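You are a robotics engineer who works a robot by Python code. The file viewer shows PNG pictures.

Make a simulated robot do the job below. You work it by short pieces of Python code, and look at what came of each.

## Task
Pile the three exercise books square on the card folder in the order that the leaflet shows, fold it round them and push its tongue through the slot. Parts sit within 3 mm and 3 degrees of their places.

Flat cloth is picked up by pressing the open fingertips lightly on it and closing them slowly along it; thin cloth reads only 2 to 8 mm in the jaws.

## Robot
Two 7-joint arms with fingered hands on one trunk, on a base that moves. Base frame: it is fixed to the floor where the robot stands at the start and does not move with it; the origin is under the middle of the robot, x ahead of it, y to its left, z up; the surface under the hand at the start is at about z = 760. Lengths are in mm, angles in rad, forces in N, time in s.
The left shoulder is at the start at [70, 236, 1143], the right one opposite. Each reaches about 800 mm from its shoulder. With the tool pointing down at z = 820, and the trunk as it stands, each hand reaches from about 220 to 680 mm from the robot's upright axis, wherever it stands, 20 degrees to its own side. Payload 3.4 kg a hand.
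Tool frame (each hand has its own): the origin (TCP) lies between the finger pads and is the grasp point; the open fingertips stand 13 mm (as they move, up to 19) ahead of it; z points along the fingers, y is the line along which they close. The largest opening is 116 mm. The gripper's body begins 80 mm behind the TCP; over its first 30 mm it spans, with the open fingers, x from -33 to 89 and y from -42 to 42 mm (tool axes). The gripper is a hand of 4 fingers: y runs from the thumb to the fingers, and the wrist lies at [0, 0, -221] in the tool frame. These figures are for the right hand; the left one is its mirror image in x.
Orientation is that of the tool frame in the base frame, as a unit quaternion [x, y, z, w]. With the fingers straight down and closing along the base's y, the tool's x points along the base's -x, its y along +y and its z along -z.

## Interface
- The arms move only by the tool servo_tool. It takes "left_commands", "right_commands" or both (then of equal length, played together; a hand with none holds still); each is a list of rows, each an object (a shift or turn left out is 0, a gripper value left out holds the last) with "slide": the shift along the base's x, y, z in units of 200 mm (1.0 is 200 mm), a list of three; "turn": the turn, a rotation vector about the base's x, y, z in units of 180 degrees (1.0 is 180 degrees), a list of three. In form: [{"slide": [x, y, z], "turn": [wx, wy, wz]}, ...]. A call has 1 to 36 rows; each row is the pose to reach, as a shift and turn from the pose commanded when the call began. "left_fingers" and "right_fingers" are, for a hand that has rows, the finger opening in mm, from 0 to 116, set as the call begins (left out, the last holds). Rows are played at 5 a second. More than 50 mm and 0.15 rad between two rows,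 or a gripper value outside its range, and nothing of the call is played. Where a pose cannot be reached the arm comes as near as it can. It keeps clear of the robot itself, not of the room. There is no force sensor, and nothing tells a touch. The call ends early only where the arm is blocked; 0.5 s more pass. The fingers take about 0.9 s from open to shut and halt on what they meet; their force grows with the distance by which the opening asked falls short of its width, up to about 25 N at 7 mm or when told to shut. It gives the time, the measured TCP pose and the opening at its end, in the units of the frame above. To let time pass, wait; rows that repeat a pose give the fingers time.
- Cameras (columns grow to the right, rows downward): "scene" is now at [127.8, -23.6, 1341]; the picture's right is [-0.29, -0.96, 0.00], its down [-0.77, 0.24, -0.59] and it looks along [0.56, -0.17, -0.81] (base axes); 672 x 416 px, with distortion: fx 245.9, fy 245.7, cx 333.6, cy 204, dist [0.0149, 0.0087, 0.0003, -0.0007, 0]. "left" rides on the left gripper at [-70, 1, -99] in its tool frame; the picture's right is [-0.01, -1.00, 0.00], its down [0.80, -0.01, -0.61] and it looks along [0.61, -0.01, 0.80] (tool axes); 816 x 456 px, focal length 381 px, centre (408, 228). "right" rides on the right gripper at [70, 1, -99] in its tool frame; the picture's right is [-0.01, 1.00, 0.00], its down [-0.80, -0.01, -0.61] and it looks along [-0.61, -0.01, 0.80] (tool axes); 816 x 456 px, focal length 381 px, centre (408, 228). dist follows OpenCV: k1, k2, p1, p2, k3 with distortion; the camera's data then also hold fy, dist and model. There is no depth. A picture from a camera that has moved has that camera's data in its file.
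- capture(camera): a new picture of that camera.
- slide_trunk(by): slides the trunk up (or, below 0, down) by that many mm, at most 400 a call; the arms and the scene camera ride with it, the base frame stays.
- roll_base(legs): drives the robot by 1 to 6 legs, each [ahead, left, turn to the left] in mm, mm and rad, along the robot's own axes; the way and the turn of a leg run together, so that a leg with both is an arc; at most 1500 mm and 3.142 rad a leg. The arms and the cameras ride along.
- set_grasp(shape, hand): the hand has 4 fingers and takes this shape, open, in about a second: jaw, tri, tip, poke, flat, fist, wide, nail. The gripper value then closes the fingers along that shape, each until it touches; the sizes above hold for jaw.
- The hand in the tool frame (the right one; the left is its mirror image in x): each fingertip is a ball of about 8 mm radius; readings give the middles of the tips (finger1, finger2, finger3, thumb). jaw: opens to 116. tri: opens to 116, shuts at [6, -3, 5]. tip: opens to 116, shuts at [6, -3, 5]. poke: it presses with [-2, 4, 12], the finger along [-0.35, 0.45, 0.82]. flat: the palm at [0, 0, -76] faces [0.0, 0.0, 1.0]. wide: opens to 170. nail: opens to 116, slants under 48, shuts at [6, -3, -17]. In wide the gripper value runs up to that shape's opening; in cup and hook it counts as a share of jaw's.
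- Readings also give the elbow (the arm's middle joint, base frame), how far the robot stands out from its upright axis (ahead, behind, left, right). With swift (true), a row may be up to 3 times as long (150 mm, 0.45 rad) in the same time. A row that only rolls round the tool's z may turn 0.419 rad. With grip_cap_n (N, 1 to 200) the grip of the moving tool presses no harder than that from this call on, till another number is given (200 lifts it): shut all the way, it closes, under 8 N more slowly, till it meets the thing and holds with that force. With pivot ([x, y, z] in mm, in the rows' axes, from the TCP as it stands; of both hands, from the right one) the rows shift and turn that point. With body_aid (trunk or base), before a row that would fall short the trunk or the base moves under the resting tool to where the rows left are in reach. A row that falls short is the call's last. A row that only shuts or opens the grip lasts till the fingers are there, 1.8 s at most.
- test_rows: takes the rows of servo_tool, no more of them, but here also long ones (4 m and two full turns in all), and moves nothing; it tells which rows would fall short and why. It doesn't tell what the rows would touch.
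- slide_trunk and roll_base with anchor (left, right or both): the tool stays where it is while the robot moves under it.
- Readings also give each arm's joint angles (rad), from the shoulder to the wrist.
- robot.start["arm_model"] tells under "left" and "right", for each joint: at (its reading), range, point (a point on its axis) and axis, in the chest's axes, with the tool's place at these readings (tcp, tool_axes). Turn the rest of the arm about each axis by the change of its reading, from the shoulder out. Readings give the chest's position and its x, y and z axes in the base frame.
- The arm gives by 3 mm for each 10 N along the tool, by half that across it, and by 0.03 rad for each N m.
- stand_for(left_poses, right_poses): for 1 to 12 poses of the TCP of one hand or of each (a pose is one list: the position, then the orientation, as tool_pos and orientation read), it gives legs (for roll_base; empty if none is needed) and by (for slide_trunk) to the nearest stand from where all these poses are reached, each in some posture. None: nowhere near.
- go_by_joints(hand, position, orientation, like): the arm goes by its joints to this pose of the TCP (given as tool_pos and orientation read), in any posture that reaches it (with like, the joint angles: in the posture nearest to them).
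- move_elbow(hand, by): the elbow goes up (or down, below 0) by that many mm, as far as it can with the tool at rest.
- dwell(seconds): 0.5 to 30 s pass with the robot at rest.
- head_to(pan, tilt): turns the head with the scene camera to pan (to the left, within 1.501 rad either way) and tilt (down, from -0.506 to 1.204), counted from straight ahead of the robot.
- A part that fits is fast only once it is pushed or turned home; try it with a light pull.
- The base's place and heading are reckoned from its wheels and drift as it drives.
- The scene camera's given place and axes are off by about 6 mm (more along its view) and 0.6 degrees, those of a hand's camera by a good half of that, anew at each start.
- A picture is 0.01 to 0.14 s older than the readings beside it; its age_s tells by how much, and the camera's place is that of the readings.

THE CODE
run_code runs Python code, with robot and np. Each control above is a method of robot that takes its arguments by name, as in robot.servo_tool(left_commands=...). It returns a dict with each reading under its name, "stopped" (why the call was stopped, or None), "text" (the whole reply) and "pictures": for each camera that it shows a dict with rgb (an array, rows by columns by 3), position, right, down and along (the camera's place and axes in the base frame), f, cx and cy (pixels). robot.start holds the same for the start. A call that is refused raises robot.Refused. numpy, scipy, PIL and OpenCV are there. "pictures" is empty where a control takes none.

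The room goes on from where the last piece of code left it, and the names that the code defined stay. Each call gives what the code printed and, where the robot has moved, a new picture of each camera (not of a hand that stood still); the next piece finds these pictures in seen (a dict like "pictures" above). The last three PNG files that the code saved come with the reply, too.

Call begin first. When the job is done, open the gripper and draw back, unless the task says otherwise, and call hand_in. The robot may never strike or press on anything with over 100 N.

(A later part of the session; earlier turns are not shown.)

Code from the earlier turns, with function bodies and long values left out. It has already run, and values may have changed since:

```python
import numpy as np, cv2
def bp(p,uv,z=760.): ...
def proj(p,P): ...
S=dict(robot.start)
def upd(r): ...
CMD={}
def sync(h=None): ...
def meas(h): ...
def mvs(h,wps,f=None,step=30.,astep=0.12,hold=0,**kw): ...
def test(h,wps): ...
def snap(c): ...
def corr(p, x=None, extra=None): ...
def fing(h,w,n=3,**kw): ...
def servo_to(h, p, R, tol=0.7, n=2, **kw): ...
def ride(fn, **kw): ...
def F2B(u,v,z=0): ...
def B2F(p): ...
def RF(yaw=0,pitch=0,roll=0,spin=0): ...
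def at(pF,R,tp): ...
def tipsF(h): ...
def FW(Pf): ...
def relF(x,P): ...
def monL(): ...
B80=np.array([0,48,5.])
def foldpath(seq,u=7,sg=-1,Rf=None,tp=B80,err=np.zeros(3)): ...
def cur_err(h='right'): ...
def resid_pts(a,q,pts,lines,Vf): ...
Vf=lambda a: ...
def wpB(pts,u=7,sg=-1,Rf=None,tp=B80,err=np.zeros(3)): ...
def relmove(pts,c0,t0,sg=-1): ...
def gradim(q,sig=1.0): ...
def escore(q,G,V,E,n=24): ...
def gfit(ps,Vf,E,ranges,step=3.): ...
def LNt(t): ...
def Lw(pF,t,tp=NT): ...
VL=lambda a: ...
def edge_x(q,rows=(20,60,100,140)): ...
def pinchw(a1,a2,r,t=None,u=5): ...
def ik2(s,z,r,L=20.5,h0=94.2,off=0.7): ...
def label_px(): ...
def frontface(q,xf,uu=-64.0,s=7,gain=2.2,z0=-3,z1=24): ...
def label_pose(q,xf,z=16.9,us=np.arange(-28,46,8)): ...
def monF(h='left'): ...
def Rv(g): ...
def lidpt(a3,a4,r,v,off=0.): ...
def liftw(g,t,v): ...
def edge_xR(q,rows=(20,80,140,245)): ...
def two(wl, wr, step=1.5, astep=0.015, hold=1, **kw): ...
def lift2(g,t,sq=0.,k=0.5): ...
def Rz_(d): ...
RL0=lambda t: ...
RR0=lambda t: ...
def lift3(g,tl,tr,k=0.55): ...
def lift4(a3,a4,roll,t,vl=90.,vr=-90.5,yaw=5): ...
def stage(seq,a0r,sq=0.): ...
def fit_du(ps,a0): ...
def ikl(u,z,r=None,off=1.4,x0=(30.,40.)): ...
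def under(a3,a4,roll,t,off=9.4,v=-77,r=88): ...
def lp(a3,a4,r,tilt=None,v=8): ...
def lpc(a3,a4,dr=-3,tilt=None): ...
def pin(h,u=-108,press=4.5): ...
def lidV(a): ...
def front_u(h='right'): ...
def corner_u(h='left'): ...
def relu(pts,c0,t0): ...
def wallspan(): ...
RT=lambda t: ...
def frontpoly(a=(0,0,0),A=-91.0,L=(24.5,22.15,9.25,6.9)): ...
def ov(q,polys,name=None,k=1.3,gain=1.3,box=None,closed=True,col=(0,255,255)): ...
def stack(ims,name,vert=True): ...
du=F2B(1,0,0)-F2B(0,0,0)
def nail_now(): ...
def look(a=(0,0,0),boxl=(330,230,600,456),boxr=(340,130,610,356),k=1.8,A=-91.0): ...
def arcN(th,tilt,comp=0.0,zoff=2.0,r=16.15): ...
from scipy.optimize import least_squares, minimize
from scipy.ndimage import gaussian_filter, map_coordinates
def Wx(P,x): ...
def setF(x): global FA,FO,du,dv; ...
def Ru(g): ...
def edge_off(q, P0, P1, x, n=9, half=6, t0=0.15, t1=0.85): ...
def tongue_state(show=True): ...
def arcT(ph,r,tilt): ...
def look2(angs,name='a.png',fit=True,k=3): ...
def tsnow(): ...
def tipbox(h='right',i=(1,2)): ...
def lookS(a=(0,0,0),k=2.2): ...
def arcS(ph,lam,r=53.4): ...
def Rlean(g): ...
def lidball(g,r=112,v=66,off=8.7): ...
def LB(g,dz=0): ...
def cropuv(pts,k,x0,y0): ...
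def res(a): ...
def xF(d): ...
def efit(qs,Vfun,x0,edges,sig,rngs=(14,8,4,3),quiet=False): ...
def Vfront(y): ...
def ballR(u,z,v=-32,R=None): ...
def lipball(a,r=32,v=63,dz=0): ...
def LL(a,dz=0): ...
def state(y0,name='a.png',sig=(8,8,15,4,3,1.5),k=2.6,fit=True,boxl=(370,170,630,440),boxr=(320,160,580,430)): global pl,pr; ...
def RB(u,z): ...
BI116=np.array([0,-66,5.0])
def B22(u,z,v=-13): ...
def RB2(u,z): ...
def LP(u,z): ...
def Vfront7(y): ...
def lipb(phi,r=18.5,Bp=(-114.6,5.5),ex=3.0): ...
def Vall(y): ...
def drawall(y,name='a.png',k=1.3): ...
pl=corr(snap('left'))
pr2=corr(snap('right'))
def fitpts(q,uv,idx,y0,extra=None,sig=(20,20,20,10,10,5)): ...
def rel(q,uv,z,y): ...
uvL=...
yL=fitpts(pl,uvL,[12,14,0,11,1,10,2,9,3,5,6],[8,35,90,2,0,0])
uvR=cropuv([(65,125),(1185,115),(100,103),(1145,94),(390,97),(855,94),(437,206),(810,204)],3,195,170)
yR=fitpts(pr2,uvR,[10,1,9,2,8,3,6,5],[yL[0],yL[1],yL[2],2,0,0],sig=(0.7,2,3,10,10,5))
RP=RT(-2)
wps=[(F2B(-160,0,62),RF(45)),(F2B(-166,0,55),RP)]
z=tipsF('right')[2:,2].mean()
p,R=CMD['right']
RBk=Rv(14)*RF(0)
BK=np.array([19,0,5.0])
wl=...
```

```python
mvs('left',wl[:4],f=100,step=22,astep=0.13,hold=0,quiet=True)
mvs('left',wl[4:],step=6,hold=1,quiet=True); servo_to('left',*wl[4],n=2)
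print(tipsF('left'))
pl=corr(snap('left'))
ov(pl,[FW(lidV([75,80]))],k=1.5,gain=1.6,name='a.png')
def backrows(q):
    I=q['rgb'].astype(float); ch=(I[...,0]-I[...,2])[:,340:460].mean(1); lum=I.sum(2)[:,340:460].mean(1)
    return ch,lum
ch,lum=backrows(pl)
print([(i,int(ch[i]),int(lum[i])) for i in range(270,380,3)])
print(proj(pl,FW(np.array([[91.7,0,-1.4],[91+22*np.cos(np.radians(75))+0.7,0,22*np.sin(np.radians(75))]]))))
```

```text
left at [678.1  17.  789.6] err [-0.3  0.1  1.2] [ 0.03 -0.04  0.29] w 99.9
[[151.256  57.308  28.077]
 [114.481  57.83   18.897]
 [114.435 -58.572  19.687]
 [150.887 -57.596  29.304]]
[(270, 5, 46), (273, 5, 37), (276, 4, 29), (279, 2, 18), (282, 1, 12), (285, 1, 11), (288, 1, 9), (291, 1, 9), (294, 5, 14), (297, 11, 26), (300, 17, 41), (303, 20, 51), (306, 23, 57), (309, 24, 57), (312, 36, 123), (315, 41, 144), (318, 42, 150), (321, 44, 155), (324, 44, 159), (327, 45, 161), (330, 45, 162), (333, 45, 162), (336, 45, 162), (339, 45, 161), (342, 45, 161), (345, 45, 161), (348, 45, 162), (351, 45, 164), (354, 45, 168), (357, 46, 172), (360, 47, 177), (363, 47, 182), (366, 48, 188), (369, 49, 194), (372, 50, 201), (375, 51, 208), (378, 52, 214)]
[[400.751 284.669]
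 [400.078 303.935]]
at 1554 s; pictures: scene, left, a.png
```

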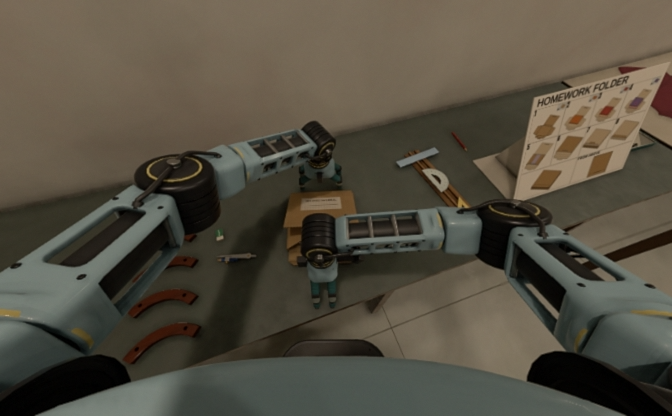

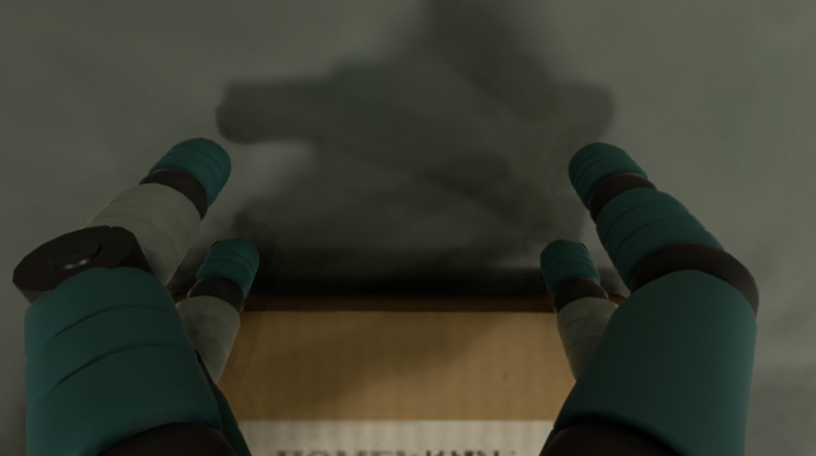

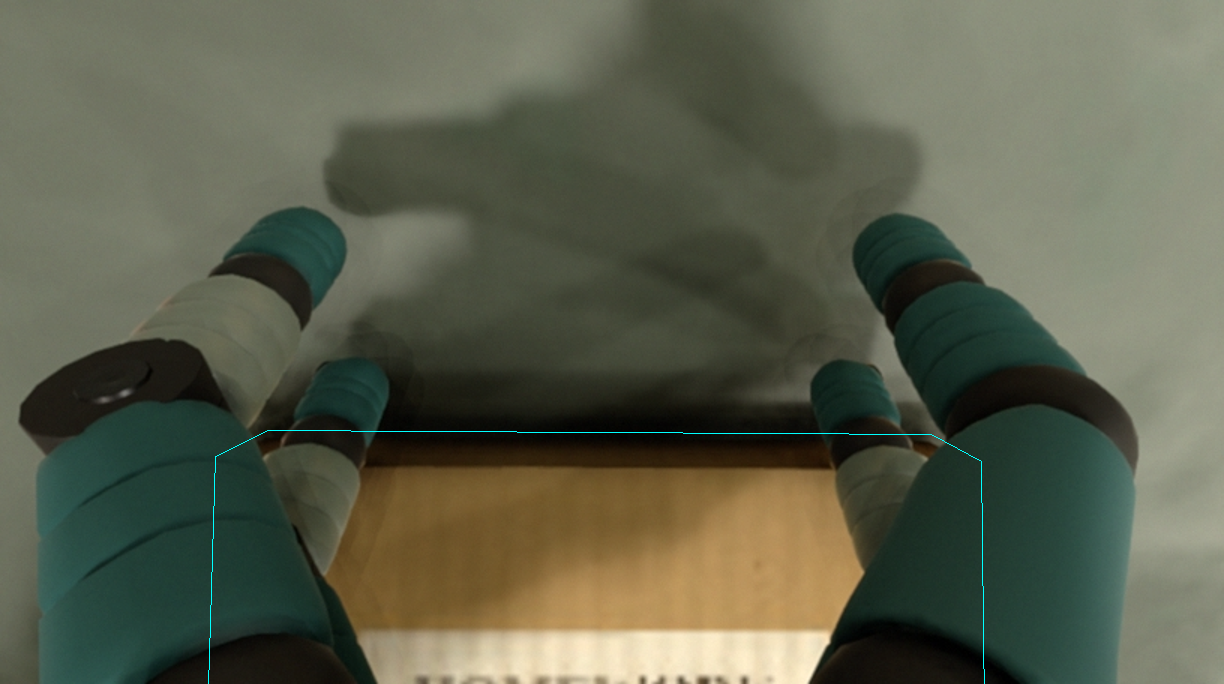

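```python
cK,_=CMD['left']; tK=tipsF('left')[1:3].mean(0); print(tK)
def LK(u,z): return (cK+du*(u-tK[0])+np.array([0,0,z-tK[2]]),RBk)
def wallang():
    q=corr(snap('left')); ch,lum=backrows(q)
    g=np.gradient(gaussian_filter(lum,0.8)); i1=230+int(np.argmax(g[230:340]))
    gc=np.gradient(gaussian_filter(ch,0.8)); lo=max(200,i1-50); j=lo+int(np.argmax(np.r_[gc[lo:i1-6]]))
    foot=B2F(bp(q,np.array([400.,j-1.5]),761-1.0)); top=B2F(bp(q,np.array([400.,i1]),761+22.0))
    print('rows',j,i1,'foot u',foot[0].round(1),'top u',top[0].round(1),'angle',round(90+np.degrees(np.arcsin(np.clip((foot[0]-top[0])/22.5,-1,1))),1))
    return q
wallang()
mvs('left',[LK(104,17.5),LK(97,18.5)],step=1.0,hold=1,quiet=True); print(tipsF('left')[1:3]); wallang()
mvs('left',[LK(92.5,19)],step=0.8,hold=1,quiet=True); print(tipsF('left')[1:3]); q=wallang()
```

```text
[114.458  -0.371  19.292]
rows 297 311 foot u 86.5 top u 94.8 angle 68.3
[[ 95.192  58.44   19.971]
 [ 96.574 -57.354  19.984]]
rows 258 287 foot u 88.6 top u 88.5 angle 90.4
[[ 94.235  59.422  18.949]
 [ 95.096 -56.775  18.841]]
rows 252 285 foot u 88.8 top u 86.4 angle 96.1
at 1560 s; pictures: scene, left
```

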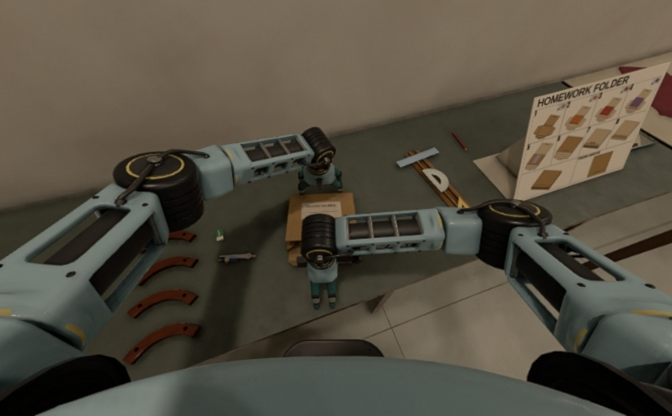

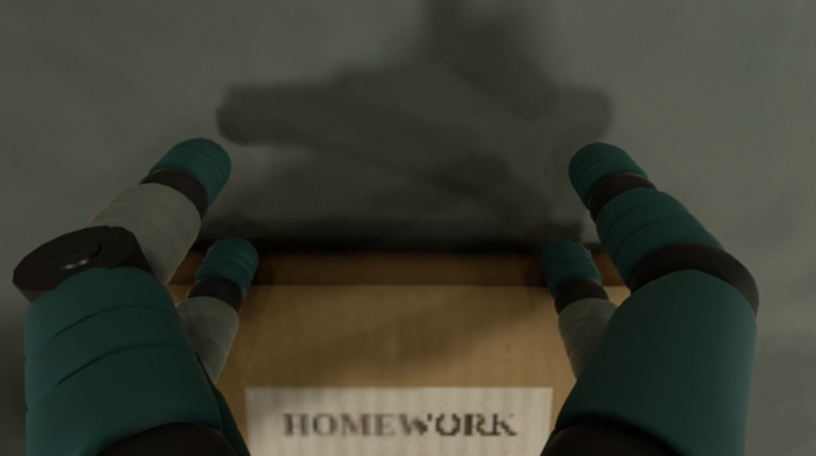

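```python
robot.dwell(seconds=30); robot.dwell(seconds=30)
q=wallang(); pr=corr(snap('right'))
mvs('left',[LK(99,19),LK(110,19)],step=1.2,hold=2,quiet=True); print(tipsF('left')[1:3]); q=wallang()
robot.dwell(seconds=5); q=wallang()
ov(pr,[],k=1.2,name='a.png')
```

```text
rows 253 285 foot u 86.3 top u 84.4 angle 94.7
[[108.747  58.813  19.312]
 [108.84  -57.088  19.444]]
rows 294 308 foot u 83.1 top u 91.2 angle 68.8
rows 293 307 foot u 83.2 top u 91.2 angle 69.1
at 1629 s; pictures: scene, left, a.png
```

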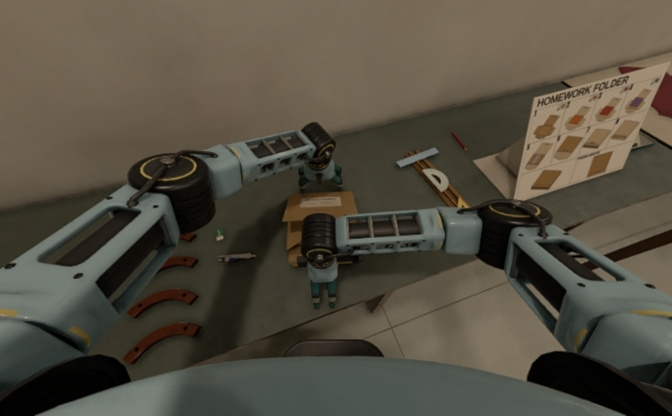

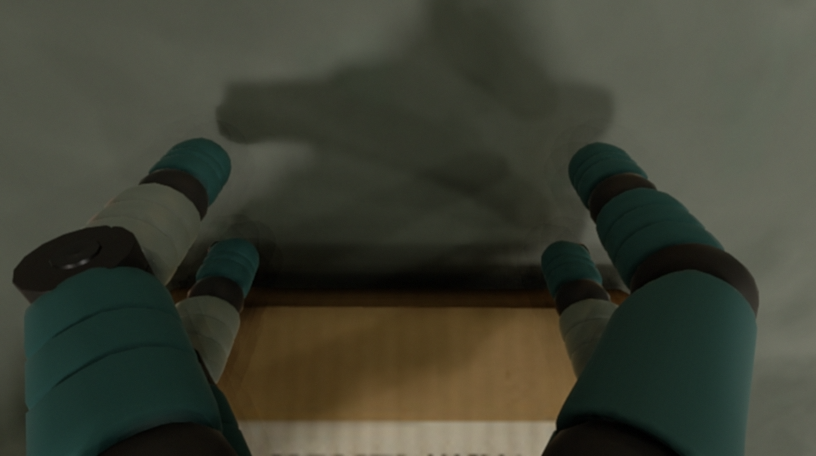

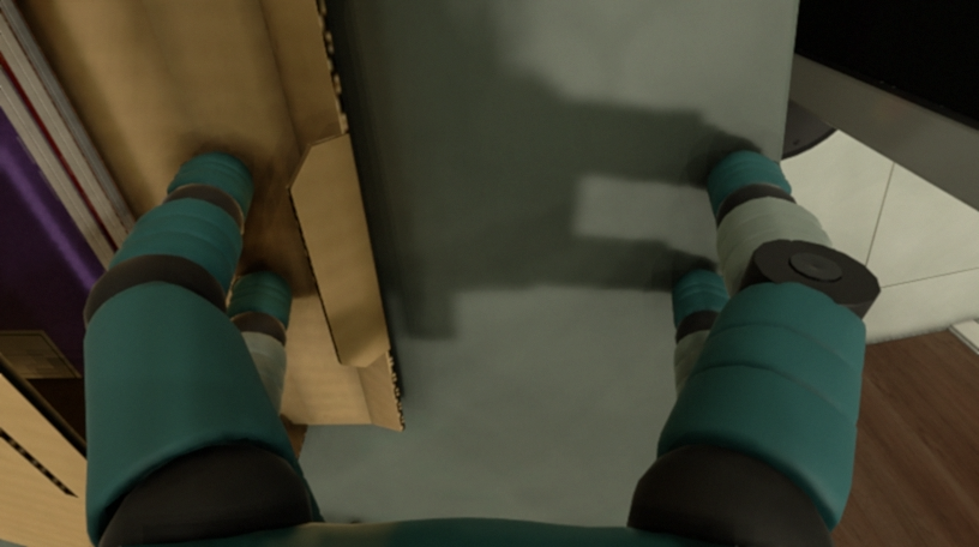

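```python
p,R=CMD['right']
mvs('right',[(p+np.array([0,0,10]),R),(p+np.array([0,0,50]),R),(F2B(-125,-10,62),RT(0))],step=8,hold=1,quiet=True)
pr=corr(snap('right')); pl=corr(snap('left'))
yy=efit([pr],Vfront,[5,40,91,-3,0,0],[(0,1),(1,2),(9,10),(10,11)],(2,4,1,3,1.5,1))
ov(pr,[Vfront(yy)],k=1.5,gain=1.6,name='a.png')
RH=Rv(-7)*RF(0)
BF=np.array([19,0,5.0])
print(test('left',[at((90,0,60),RH,BF),at((70,0,46),RH,BF),at((55,0,26),RH,BF)]))
```

```text
efit [ 4.7 39.6 91.  -2.7  1.2 -0.8] n 8 med 0.23
left hand would fall short: row 1, 2 (row 1: the arm is stretched; short by 13.0 mm and 0.122 rad; another posture of the arm reaches the last pose; with body_aid the robot looks for a place from which the rows are in reach)
left fingertips at the last pose, as now bent (base frame): [[672.0, 85.0, 783.0], [639.0, 103.0, 787.0], [582.0, 3.0, 788.0], [614.0, -16.0, 784.0]]
at 1632 s; pictures: scene, right, a.png
```

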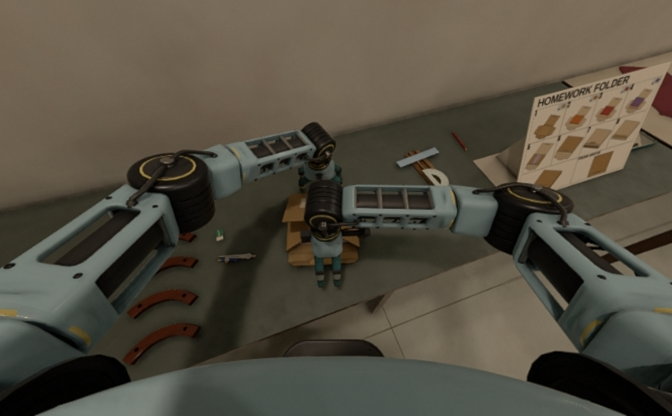

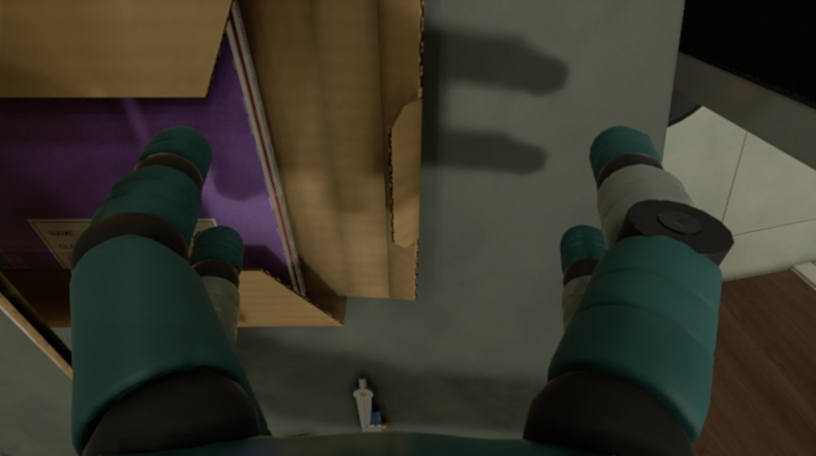

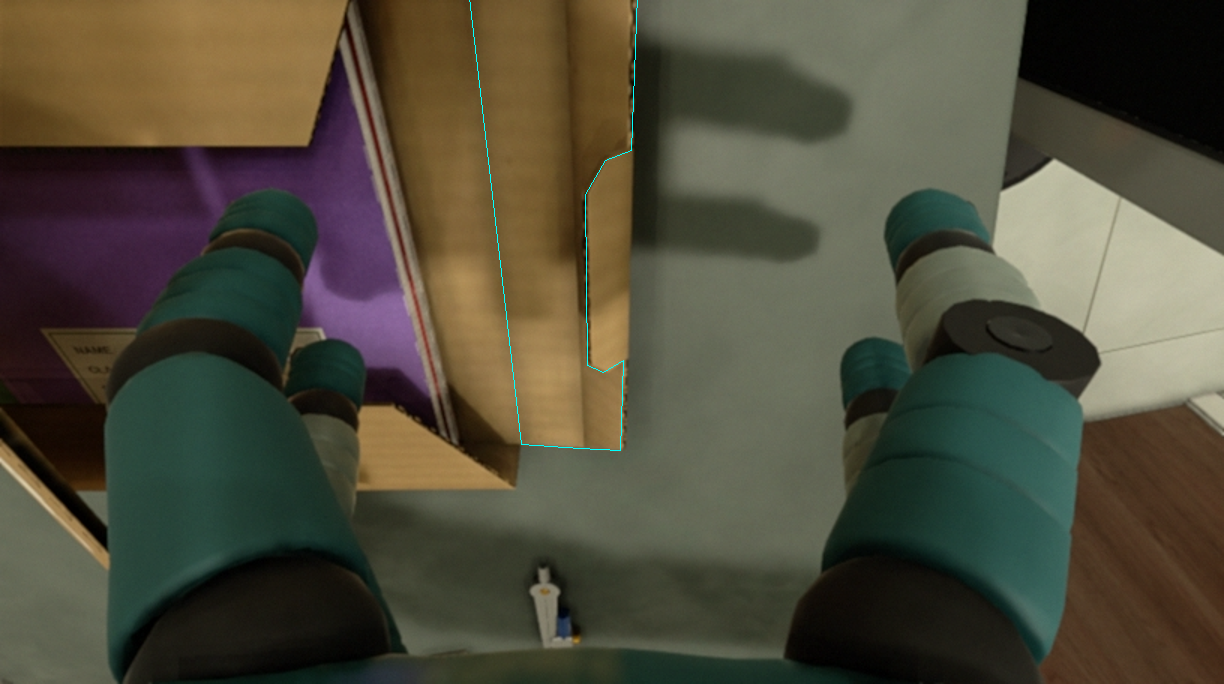

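```python
mvs('right',[(F2B(-165,-10,62),RT(0))],f=80,step=10,hold=1,quiet=True)
mvs('left',[LK(118,45)],step=8,hold=1,quiet=True)
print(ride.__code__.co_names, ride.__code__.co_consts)
r=robot.roll_base(legs=[[40,0,0]],anchor='both'); upd(r); print(r['stopped'],S['robot x, y, heading'])
sync()
print(B2F(meas('left')[0]),B2F(meas('right')[0]))
print(test('left',[at((90,0,60),RH,BF),at((70,0,46),RH,BF),at((55,0,26),RH,BF)]))
print(test('right',[at((-104,0,30),RP,BI116),at((-104,0,3),RP,BI116),at((-145,0,18),RT(8),np.array([0,48,5.0]))]))
```

```text
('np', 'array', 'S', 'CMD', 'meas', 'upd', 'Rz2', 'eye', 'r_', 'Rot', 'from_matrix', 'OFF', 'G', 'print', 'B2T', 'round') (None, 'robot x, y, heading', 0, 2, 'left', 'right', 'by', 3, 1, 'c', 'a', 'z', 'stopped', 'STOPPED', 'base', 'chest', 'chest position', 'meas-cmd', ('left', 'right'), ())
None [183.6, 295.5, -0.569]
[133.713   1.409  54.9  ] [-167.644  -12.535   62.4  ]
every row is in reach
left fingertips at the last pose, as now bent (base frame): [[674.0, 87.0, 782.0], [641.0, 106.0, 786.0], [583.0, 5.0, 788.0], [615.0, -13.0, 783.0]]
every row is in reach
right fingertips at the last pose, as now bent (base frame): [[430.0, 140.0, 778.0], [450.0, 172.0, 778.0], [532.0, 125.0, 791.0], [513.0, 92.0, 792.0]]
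at 1637 s; pictures: scene, right, left
```

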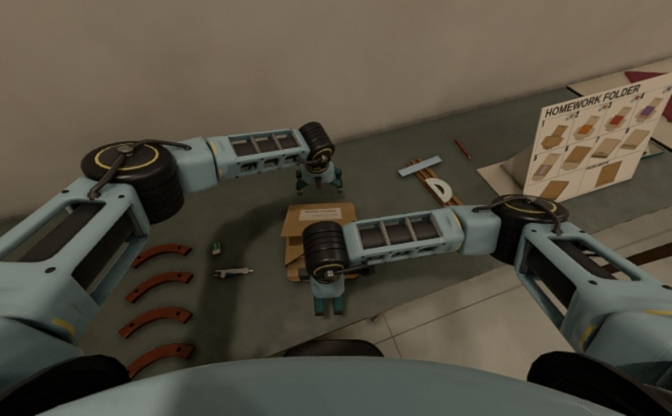

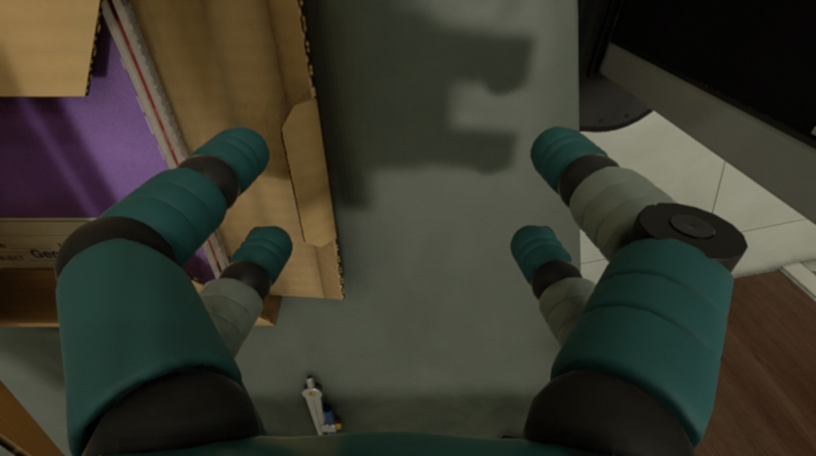

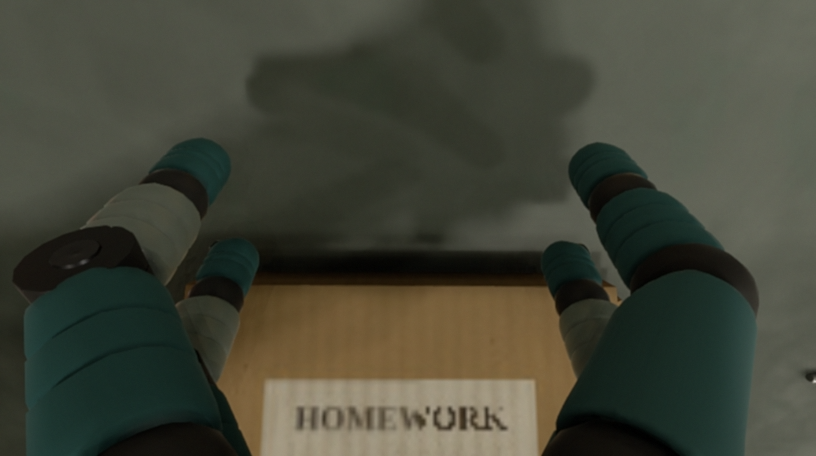

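```python
pr=corr(snap('right')); pl=corr(snap('left'))
ov(pr,[],k=3.4,box=(100,0,420,335),gain=1.8,name='a.png')
mvs('left',[at((108,0,70),RH,BF)],step=8,astep=0.08,hold=2,quiet=True)
pl=corr(snap('left'))
ov(pl,[Wx(lidV([73,78]),xF([-3,0,0]))],k=1.5,gain=1.6,name='b.png')
```

```text
at 1639 s; pictures: scene, left, a.png, b.png
```

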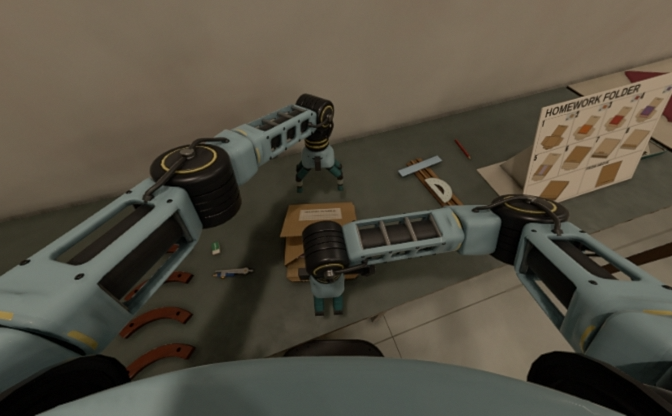

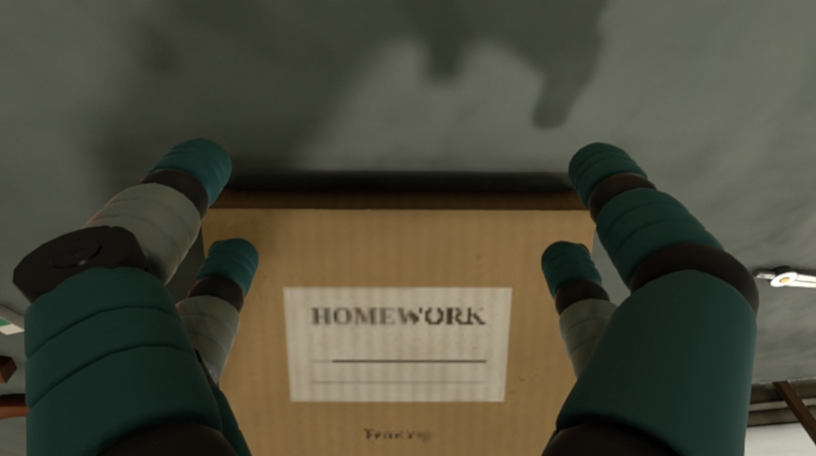

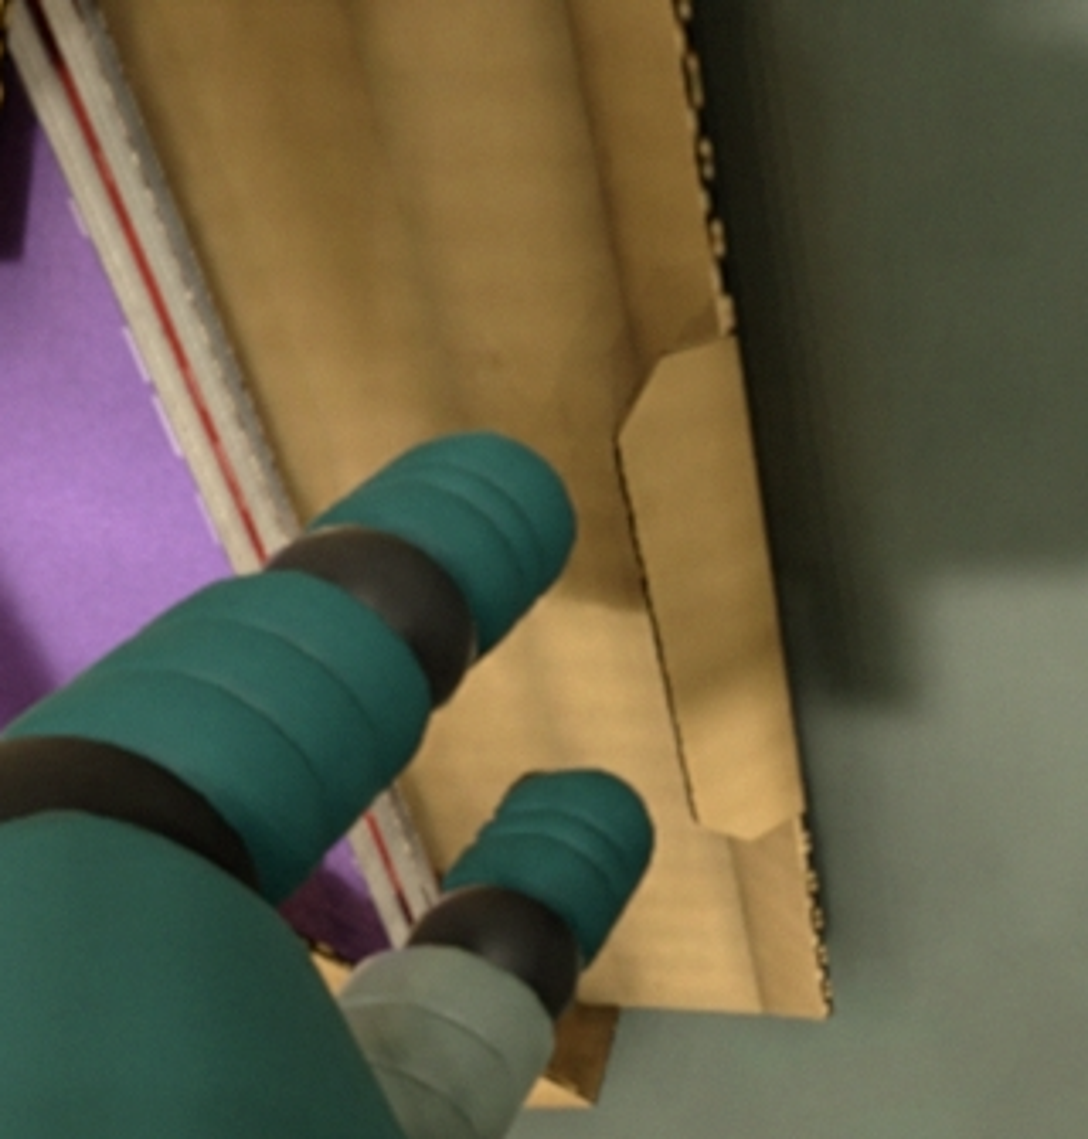

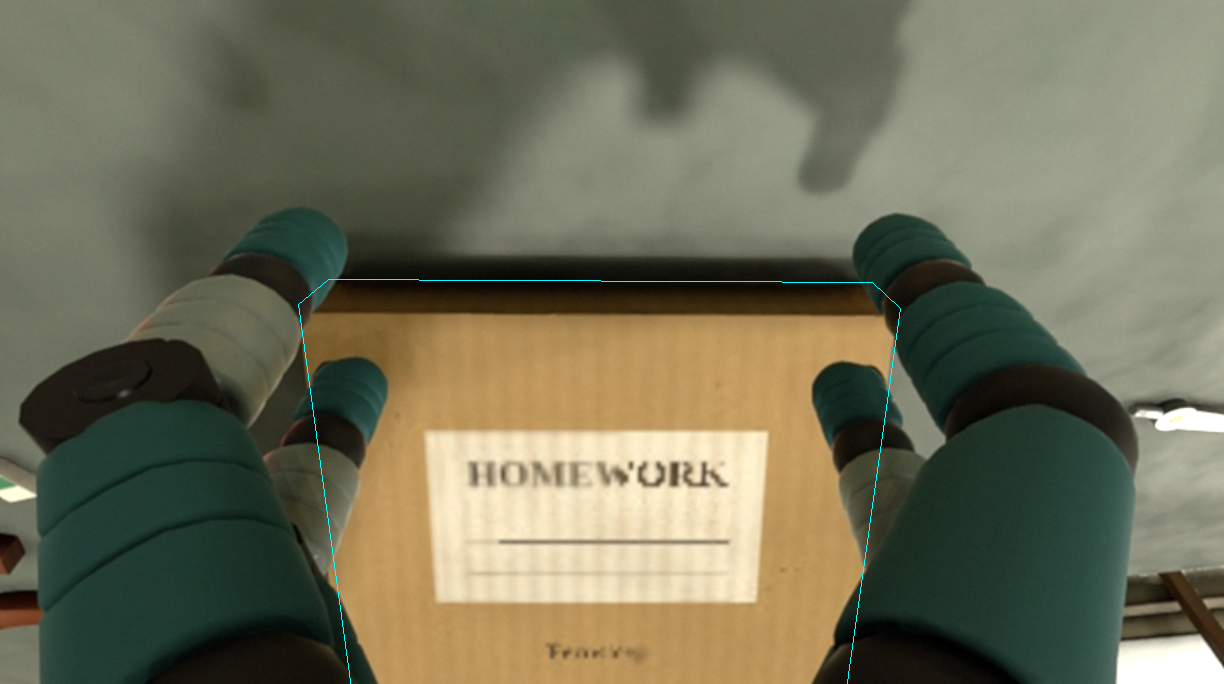

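```python
def fitPL(q,pts,lines,y0,sig):
    y0=np.array(y0,float)
    def res(y):
        V=Vall(np.r_[y,0]); r=[]
        for i,uv in pts: r+=list(proj(q,V[[i]])[0]-uv)
        for (i,j),uv in lines:
            a,b=proj(q,V[[i,j]]); t=(b-a)/np.linalg.norm(b-a); r.append((uv-a)@np.array([-t[1],t[0]]))
        return np.r_[r,(y-y0)/np.array(sig)]
    s=least_squares(res,y0); print('fit',s.x.round(1),'res',s.fun[:-len(y0)].round(1)); return s.x
cu=lambda a: cropuv([a],3.4,100,0)[0]
yy=fitPL(pr,[(12,cu((617,1007))),(1,cu((760,1012))),(2,cu((824,1017)))],[((0,11),cu((345,0))),((0,11),cu((553,775))),((1,10),cu((567,0))),((8,9),cu((670,0))),((8,9),cu((716,300)))],[4.5,40,91,-3,0,0],(1.5,3,1,5,3,2))
print('books bottom',[rel(pr,cu(a),0,yy) for a in [(100,0),(440,880)]],'purple',[rel(pr,cu(a),16.9,yy) for a in [(42,130),(388,940)]])
setF(xF(yy[3:6]))
RP=RT(-2)
fing('right',116)
p,_=at((-103,0,45),RP,BI116); mvs('right',[(p,RP)],step=8,hold=0,quiet=True)
p,_=at((-103,0,22),RP,BI116); mvs('right',[(p,RP)],step=6,hold=1,quiet=True); servo_to('right',p,RP,n=1)
z=tipsF('right')[2:,2].mean(); p,R=CMD['right']
mvs('right',[(p+np.array([0,0,8.5-z-6])-du*1.5,R)],step=2.5,hold=1,quiet=True)
print(tipsF('right')[2:])
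pl=corr(snap('left'))
print('lid corner',B2F(bp(pl,np.array([400.,209]),761+21.5)))
```

```text
fit [ 3.9 42.4 91.  -2.4  0.6 -0.2] res [-1.1 -0.4 -0.3  0.1 -0.3  0.6  0.6 -2.4  0.6 -0.5 -0.1]
books bottom [array([-64.9, -64.3]), array([-65.7,  63.3])] purple [array([-64.5, -54.8]), array([-64.5,  60.6])]
116 -> 115.0 [[18.2, 66.2, 5.0], [-20.0, 65.8, 5.0], [-18.6, -66.1, 3.7], [19.3, -65.8, 4.5]] [413.0, 155.9, 823.3]
right at [418.1 167.6 791.4] err [ 1.6 -2.4  1.1] [ 0.13 -0.02  0.03] w 115.0
[[-101.926   19.011    5.838]
 [-101.609  -20.095    7.358]]
lid corner [93.139 -0.322 21.5  ]
at 1647 s; pictures: scene, right
```

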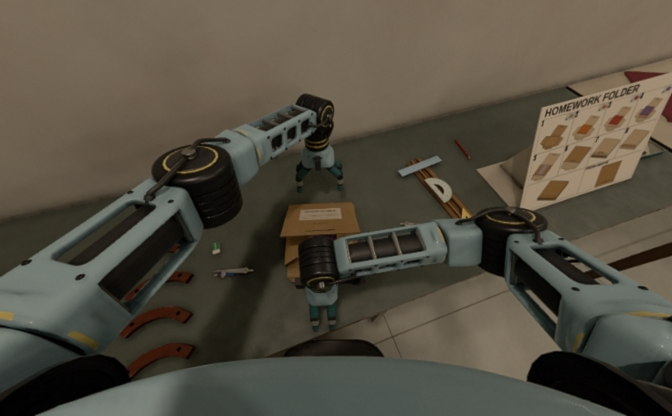

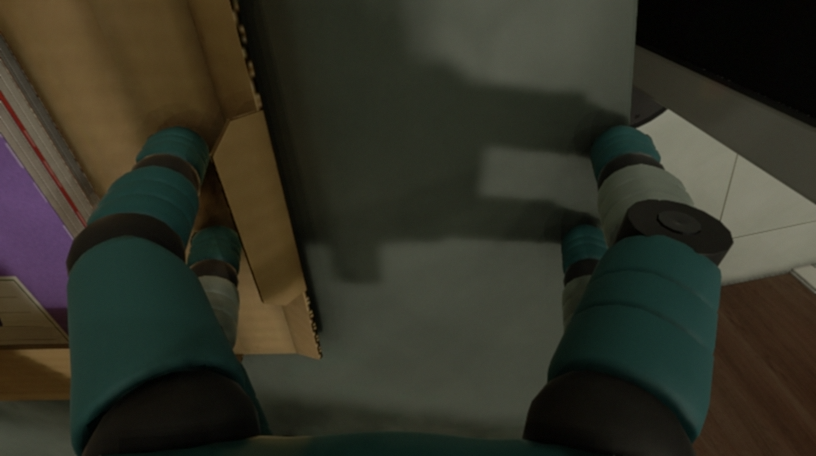

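```python
mvs('left',[at((76,0,56),RH,BF)],step=6,hold=1,quiet=True); servo_to('left',*at((76,0,56),RH,BF),n=2)
cH,_=CMD['left']; tH=tipsF('left')[1:3].mean(0); print(tipsF('left'))
def LH(u,z): return (cH+du*(u-tH[0])+np.array([0,0,z-tH[2]]),RH)
def wallang2(lo=120,hi=300):
    q=corr(snap('left')); ch,lum=backrows(q)
    g=np.gradient(gaussian_filter(lum,0.8)); gc=np.gradient(gaussian_filter(ch,0.8))
    pk=[i for i in range(lo,hi) if gc[i]>1.2 and gc[i]>=gc[i-1] and gc[i]>gc[i+1]]
    print('edges',[(i,round(gc[i],1),B2F(bp(q,np.array([400.,i]),761-1.0))[0].round(1),B2F(bp(q,np.array([400.,i]),761+22.7))[0].round(1)) for i in pk])
    return q
mvs('left',[LH(68,47),LH(63.5,39),LH(61,33)],step=1.2,hold=1,quiet=True); print(tipsF('left')); wallang2(60,300)
mvs('left',[LH(58,29),LH(56,26.5)],step=0.8,hold=1,quiet=True); print(tipsF('left')); q=wallang2(60,300)
pr=corr(snap('right')); ov(pr,[],k=1.2,name='a.png')
```

```text
left at [645.2  36.8 819.4] err [ 0.5 -0.  -0.2] [-0.16  0.16  0.25] w 99.5
[[113.524  57.741  50.599]
 [ 76.104  58.151  56.035]
 [ 76.905 -57.744  56.8  ]
 [114.067 -57.151  52.6  ]]
[[ 97.34   57.302  27.931]
 [ 60.068  57.839  34.534]
 [ 60.639 -57.964  33.973]
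 [ 97.832 -57.59   29.996]]
edges [(146, np.float64(2.6), np.float64(85.4), np.float64(100.3)), (172, np.float64(1.7), np.float64(73.5), np.float64(90.7))]
[[ 94.744  50.507  24.351]
 [ 56.726  55.083  30.751]
 [ 57.216 -56.616  30.799]
 [ 94.937 -55.49   25.417]]
edges [(137, np.float64(3.1), np.float64(87.0), np.float64(101.2)), (142, np.float64(2.2), np.float64(85.0), np.float64(99.6)), (179, np.float64(1.6), np.float64(68.4), np.float64(86.3))]
at 1660 s; pictures: scene, left, a.png
```

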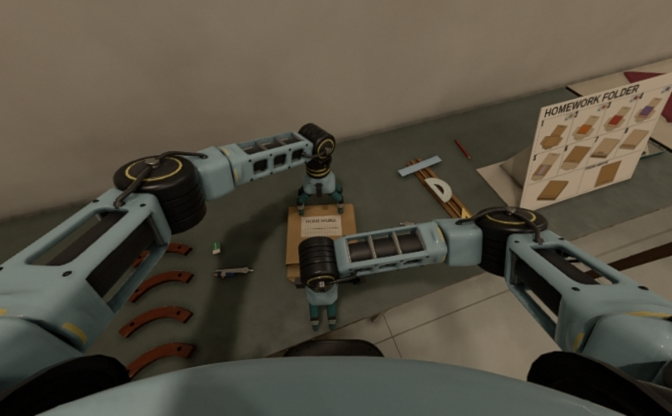

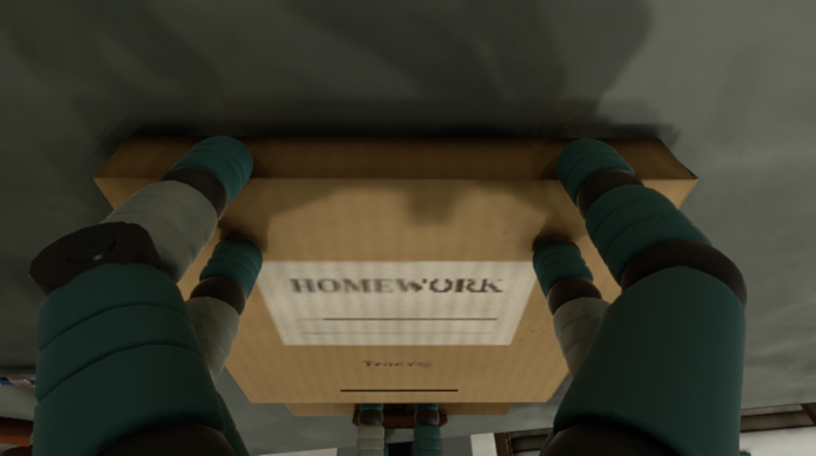

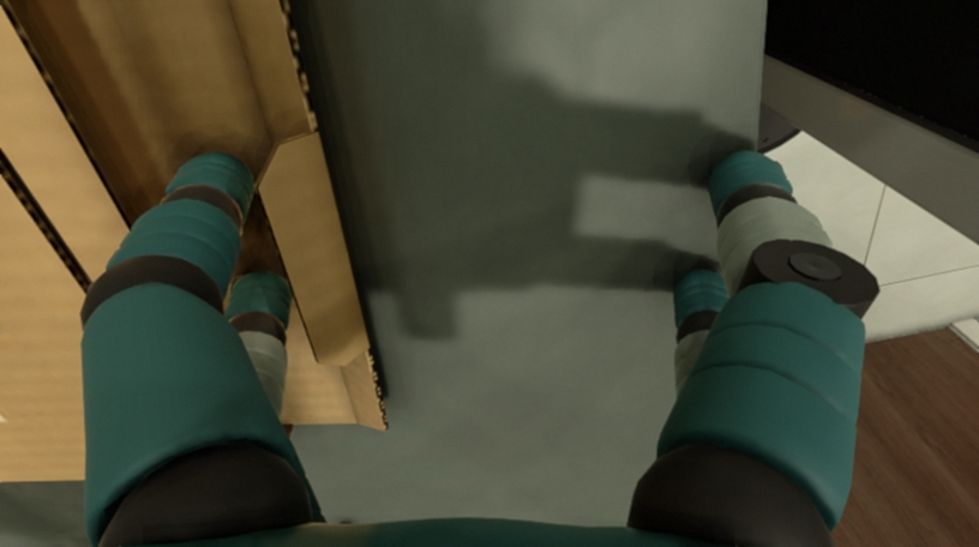

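```python
p,R=CMD['right']
mvs('right',[(p+np.array([0,0,8])+du*1.5,R),(p+np.array([0,0,45])+du*3,R)],step=4,hold=0,quiet=True)
mvs('right',[(F2B(-85,-45,60),RT(0))],f=100,step=12,hold=2,quiet=True)
pr=corr(snap('right')); q=wallang2(60,300); print(tipsF('left'))
ov(pr,[],k=3,box=(240,20,660,400),gain=1.6,name='a.png')
```

```text
edges [(137, np.float64(3.7), np.float64(86.9), np.float64(101.2)), (142, np.float64(2.3), np.float64(84.9), np.float64(99.5)), (187, np.float64(1.2), np.float64(64.2), np.float64(82.9))]
[[ 93.905  55.51   25.264]
 [ 56.889  54.905  29.833]
 [ 57.045 -56.795  30.93 ]
 [ 94.272 -58.388  26.338]]
at 1666 s; pictures: scene, right, a.png
```

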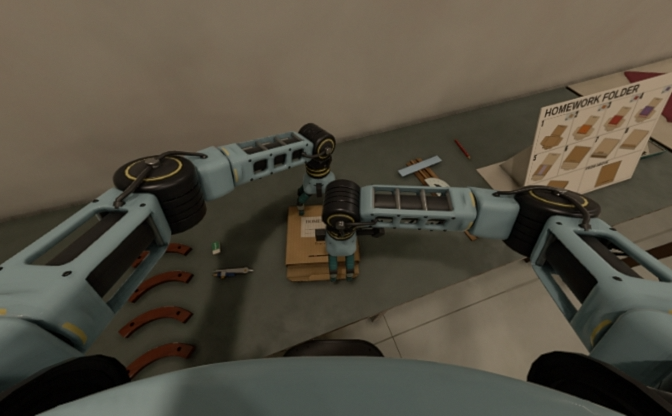

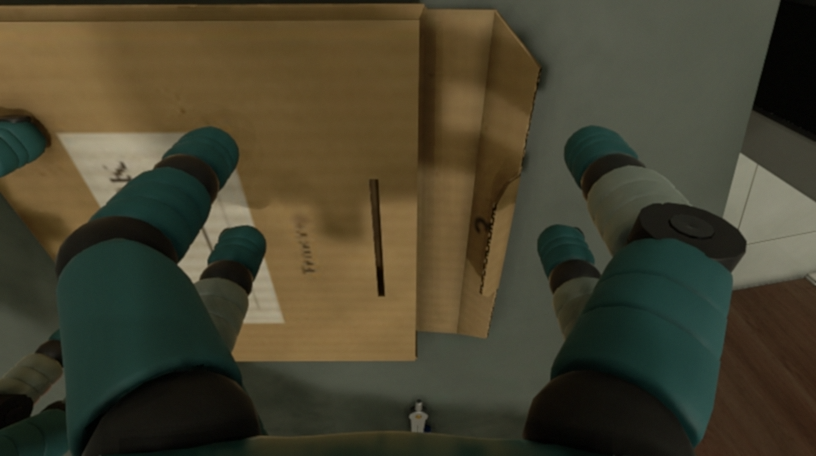

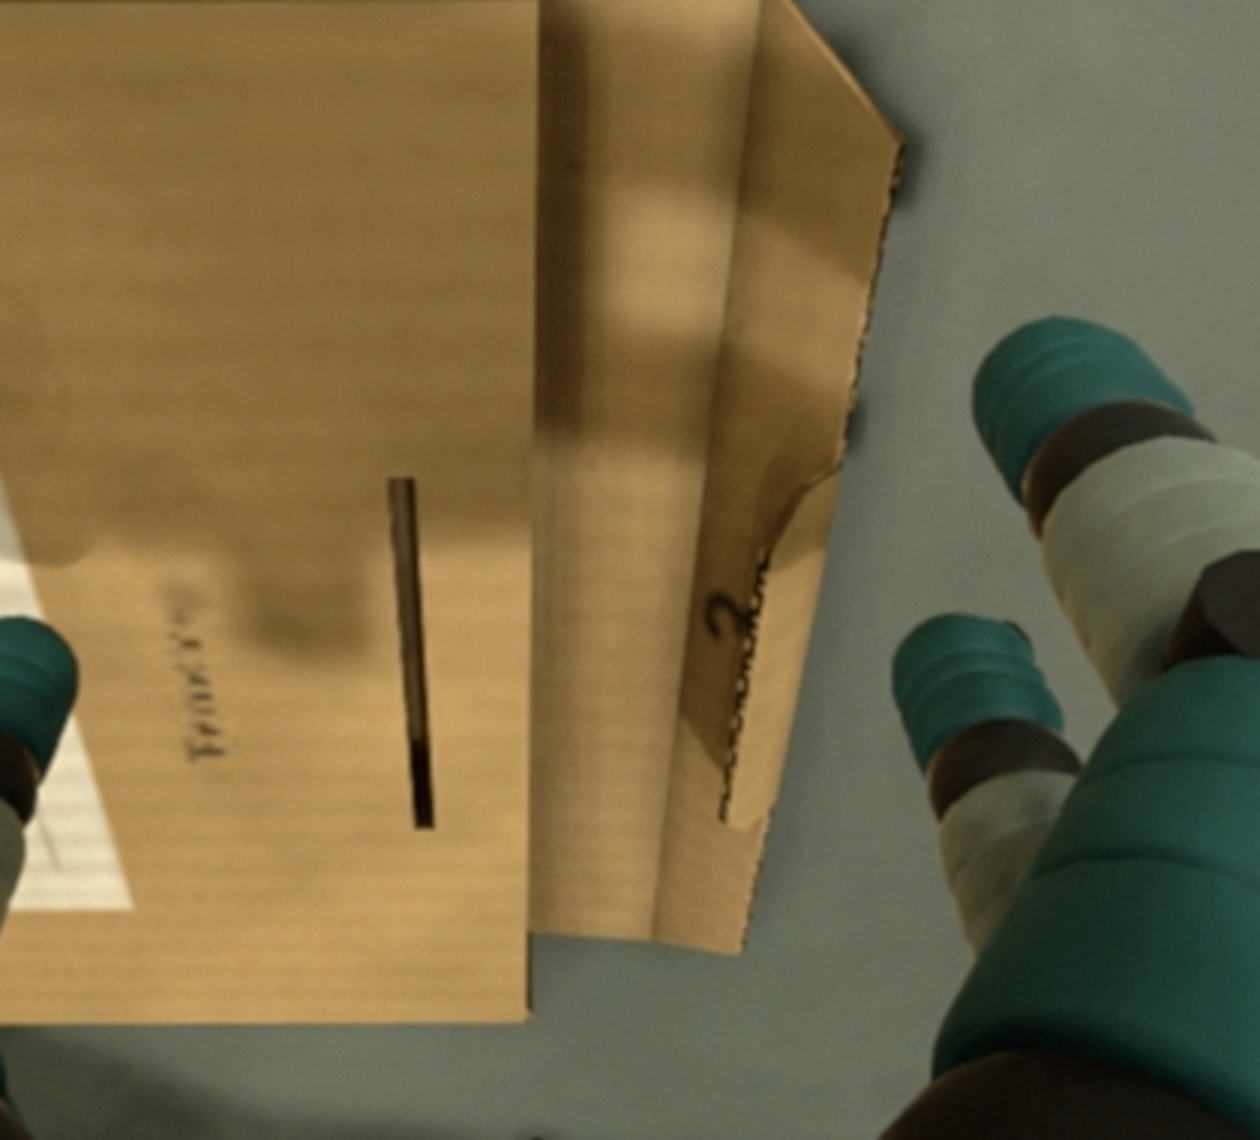

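```python
ov(pr,[],k=6,box=(390,0,560,90),gain=1.6,name='a.png')
cu=lambda a: cropuv([a],3,240,20)[0]
yy=fitPL(pr,[(1,cu((652,941))),(2,cu((740,953))),(9,cu((897,147))),(10,np.array([496.5,10.5]))],[((0,11),cu((556,0)))][:0]+[((1,10),cu((757,0))),((0,1),cu((540,933))),((10,11),np.array([430,9.5]))],[3,42,91,0,0,0],(1.5,3,1,5,3,2))
for z in (22,23,24,25):
    a=rel(pr,np.array([419,20.5]),z,yy); b=rel(pr,cu((527,1021)),z,yy)
    print(z,'lid corners',a,b,'w',round(b[1]-a[1],1),'slot',[rel(pr,cu(c_),z,yy).tolist() for c_ in [(388,478),(414,478),(415,828),(435,828)]])
print('tongue sides',[rel(pr,cu(c_),19,yy) for c_ in [(841,468),(775,803)]])
```

```text
fit [ 4.6 42.6 91.  -1.9  1.6  0.3] res [-0.2 -1.5 -0.2  0.1  0.3 -0.  -1.9  0.  -1.7  1.2  0.5]
22 lid corners [-87.3 -94.3] [-87.4  96. ] w 190.3 slot [[-67.0, -35.3], [-70.6, -35.2], [-67.0, 36.5], [-70.5, 36.5]]
23 lid corners [-87.2 -94.4] [-87.3  94.4] w 188.8 slot [[-67.1, -35.8], [-70.7, -35.8], [-67.1, 35.4], [-70.6, 35.4]]
24 lid corners [-87.2 -94.6] [-87.3  92.9] w 187.5 slot [[-67.2, -36.4], [-70.8, -36.4], [-67.2, 34.3], [-70.7, 34.3]]
25 lid corners [-87.2 -94.8] [-87.3  91.4] w 186.2 slot [[-67.3, -37.0], [-70.9, -37.0], [-67.3, 33.2], [-70.8, 33.2]]
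tongue sides [array([-131.1,  -34.9]), array([-131.3,   33.5])]
at 1666 s; pictures: a.png
```

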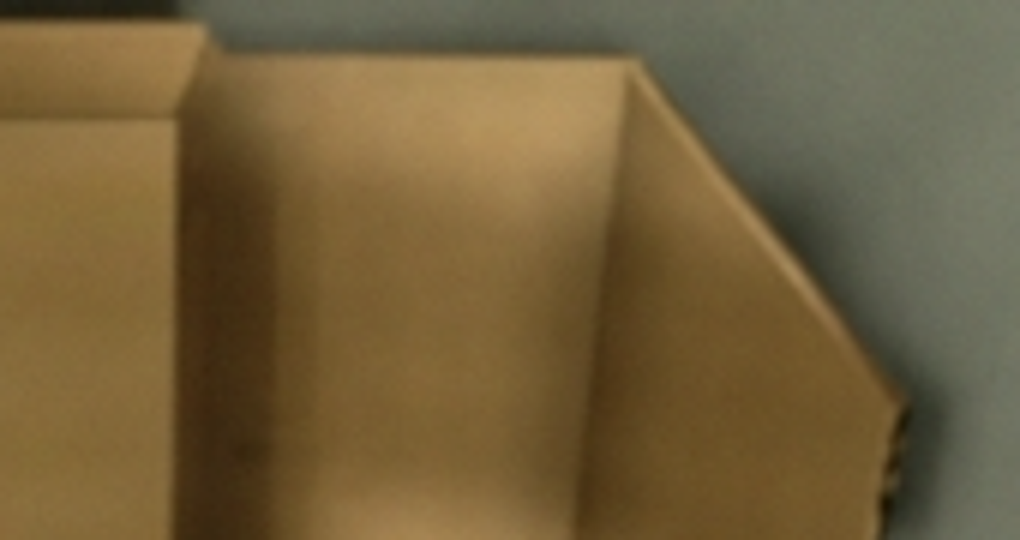

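```python
setF(xF(yy[3:6]))
def chain(a):
    Ap=np.array([-91,-0.7]); t1=np.radians(a[0]); t2=t1+np.radians(a[1]); t3=t2+np.radians(a[2])
    d=lambda t: np.array([-np.cos(t),np.sin(t)])
    Bp=Ap+24.5*d(t1); Cp=Bp+22.15*d(t2); Tp=Cp+16.15*d(t3); return Bp,Cp,Tp
def faceball(A,B=46,r=20,o=8.7):
    Bp,_,_=chain((A,B,91)); t=np.radians(A+B)
    return Bp+r*np.array([-np.cos(t),np.sin(t)])+o*np.array([-np.sin(t),-np.cos(t)])
RU=RT(16)
mvs('right',[at((-150,0,50),RU,B80)],f=80,step=12,astep=0.08,hold=0,quiet=True)
mvs('right',[at((-146,0,13),RU,B80)],step=6,hold=1,quiet=True); servo_to('right',*at((-146,0,13),RU,B80),n=1)
eU=CMD['right'][0]-at((-146,0,13),RU,B80)[0]; print(tipsF('right'),eU)
def RU_(uz,R=None): p,R=at((uz[0],0,uz[1]),RU if R is None else R,B80); return (p+eU,R)
mvs('right',[RU_((-138,12.5))]+[RU_(faceball(a,44,21)) for a in (14,24,34,42,50)],step=1.2,hold=1,quiet=True)
print(tipsF('right')[:2],faceball(50,44,21))
def Vch(y):
    V=frontpoly(y[:3])[0].copy(); V[:,2]-=0.7; return Wx(V,xF(y[3:6]))
SL=np.array([[-70.7,-35.7,23],[-67.1,-35.7,23],[-67.1,35.5,23],[-70.7,35.5,23]])
def view(a,name='a.png',boxr=(330,60,640,400),boxl=(250,350,550,456),kr=2.6,kl=2.7):
    global pl,pr
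    pl=corr(snap('left')); pr=corr(snap('right'))
    P=[Vch(list(a)+[0,0,0]),FW(SL)] if a is not None else []
    stack([ov(pr,P,k=kr,box=boxr,gain=1.6),ov(pl,P,k=kl,box=boxl,gain=1.6)],name)
view((48,46,91))
```

```text
right at [474.3 137.6 792.4] err [ 0.6 -0.2  0.4] [-0.21 -0.01  0.22] w 79.8
[[-145.156  -19.31    13.579]
 [-144.315   19.091   12.912]
 [ -53.215   19.03    39.864]
 [ -53.19   -19.069   40.052]] [-0.675 -1.306  1.337]
[[-113.12   -18.709   39.313]
 [-113.607   19.086   38.549]] [-113.962   39.624]
at 1679 s; pictures: scene, right, a.png
```

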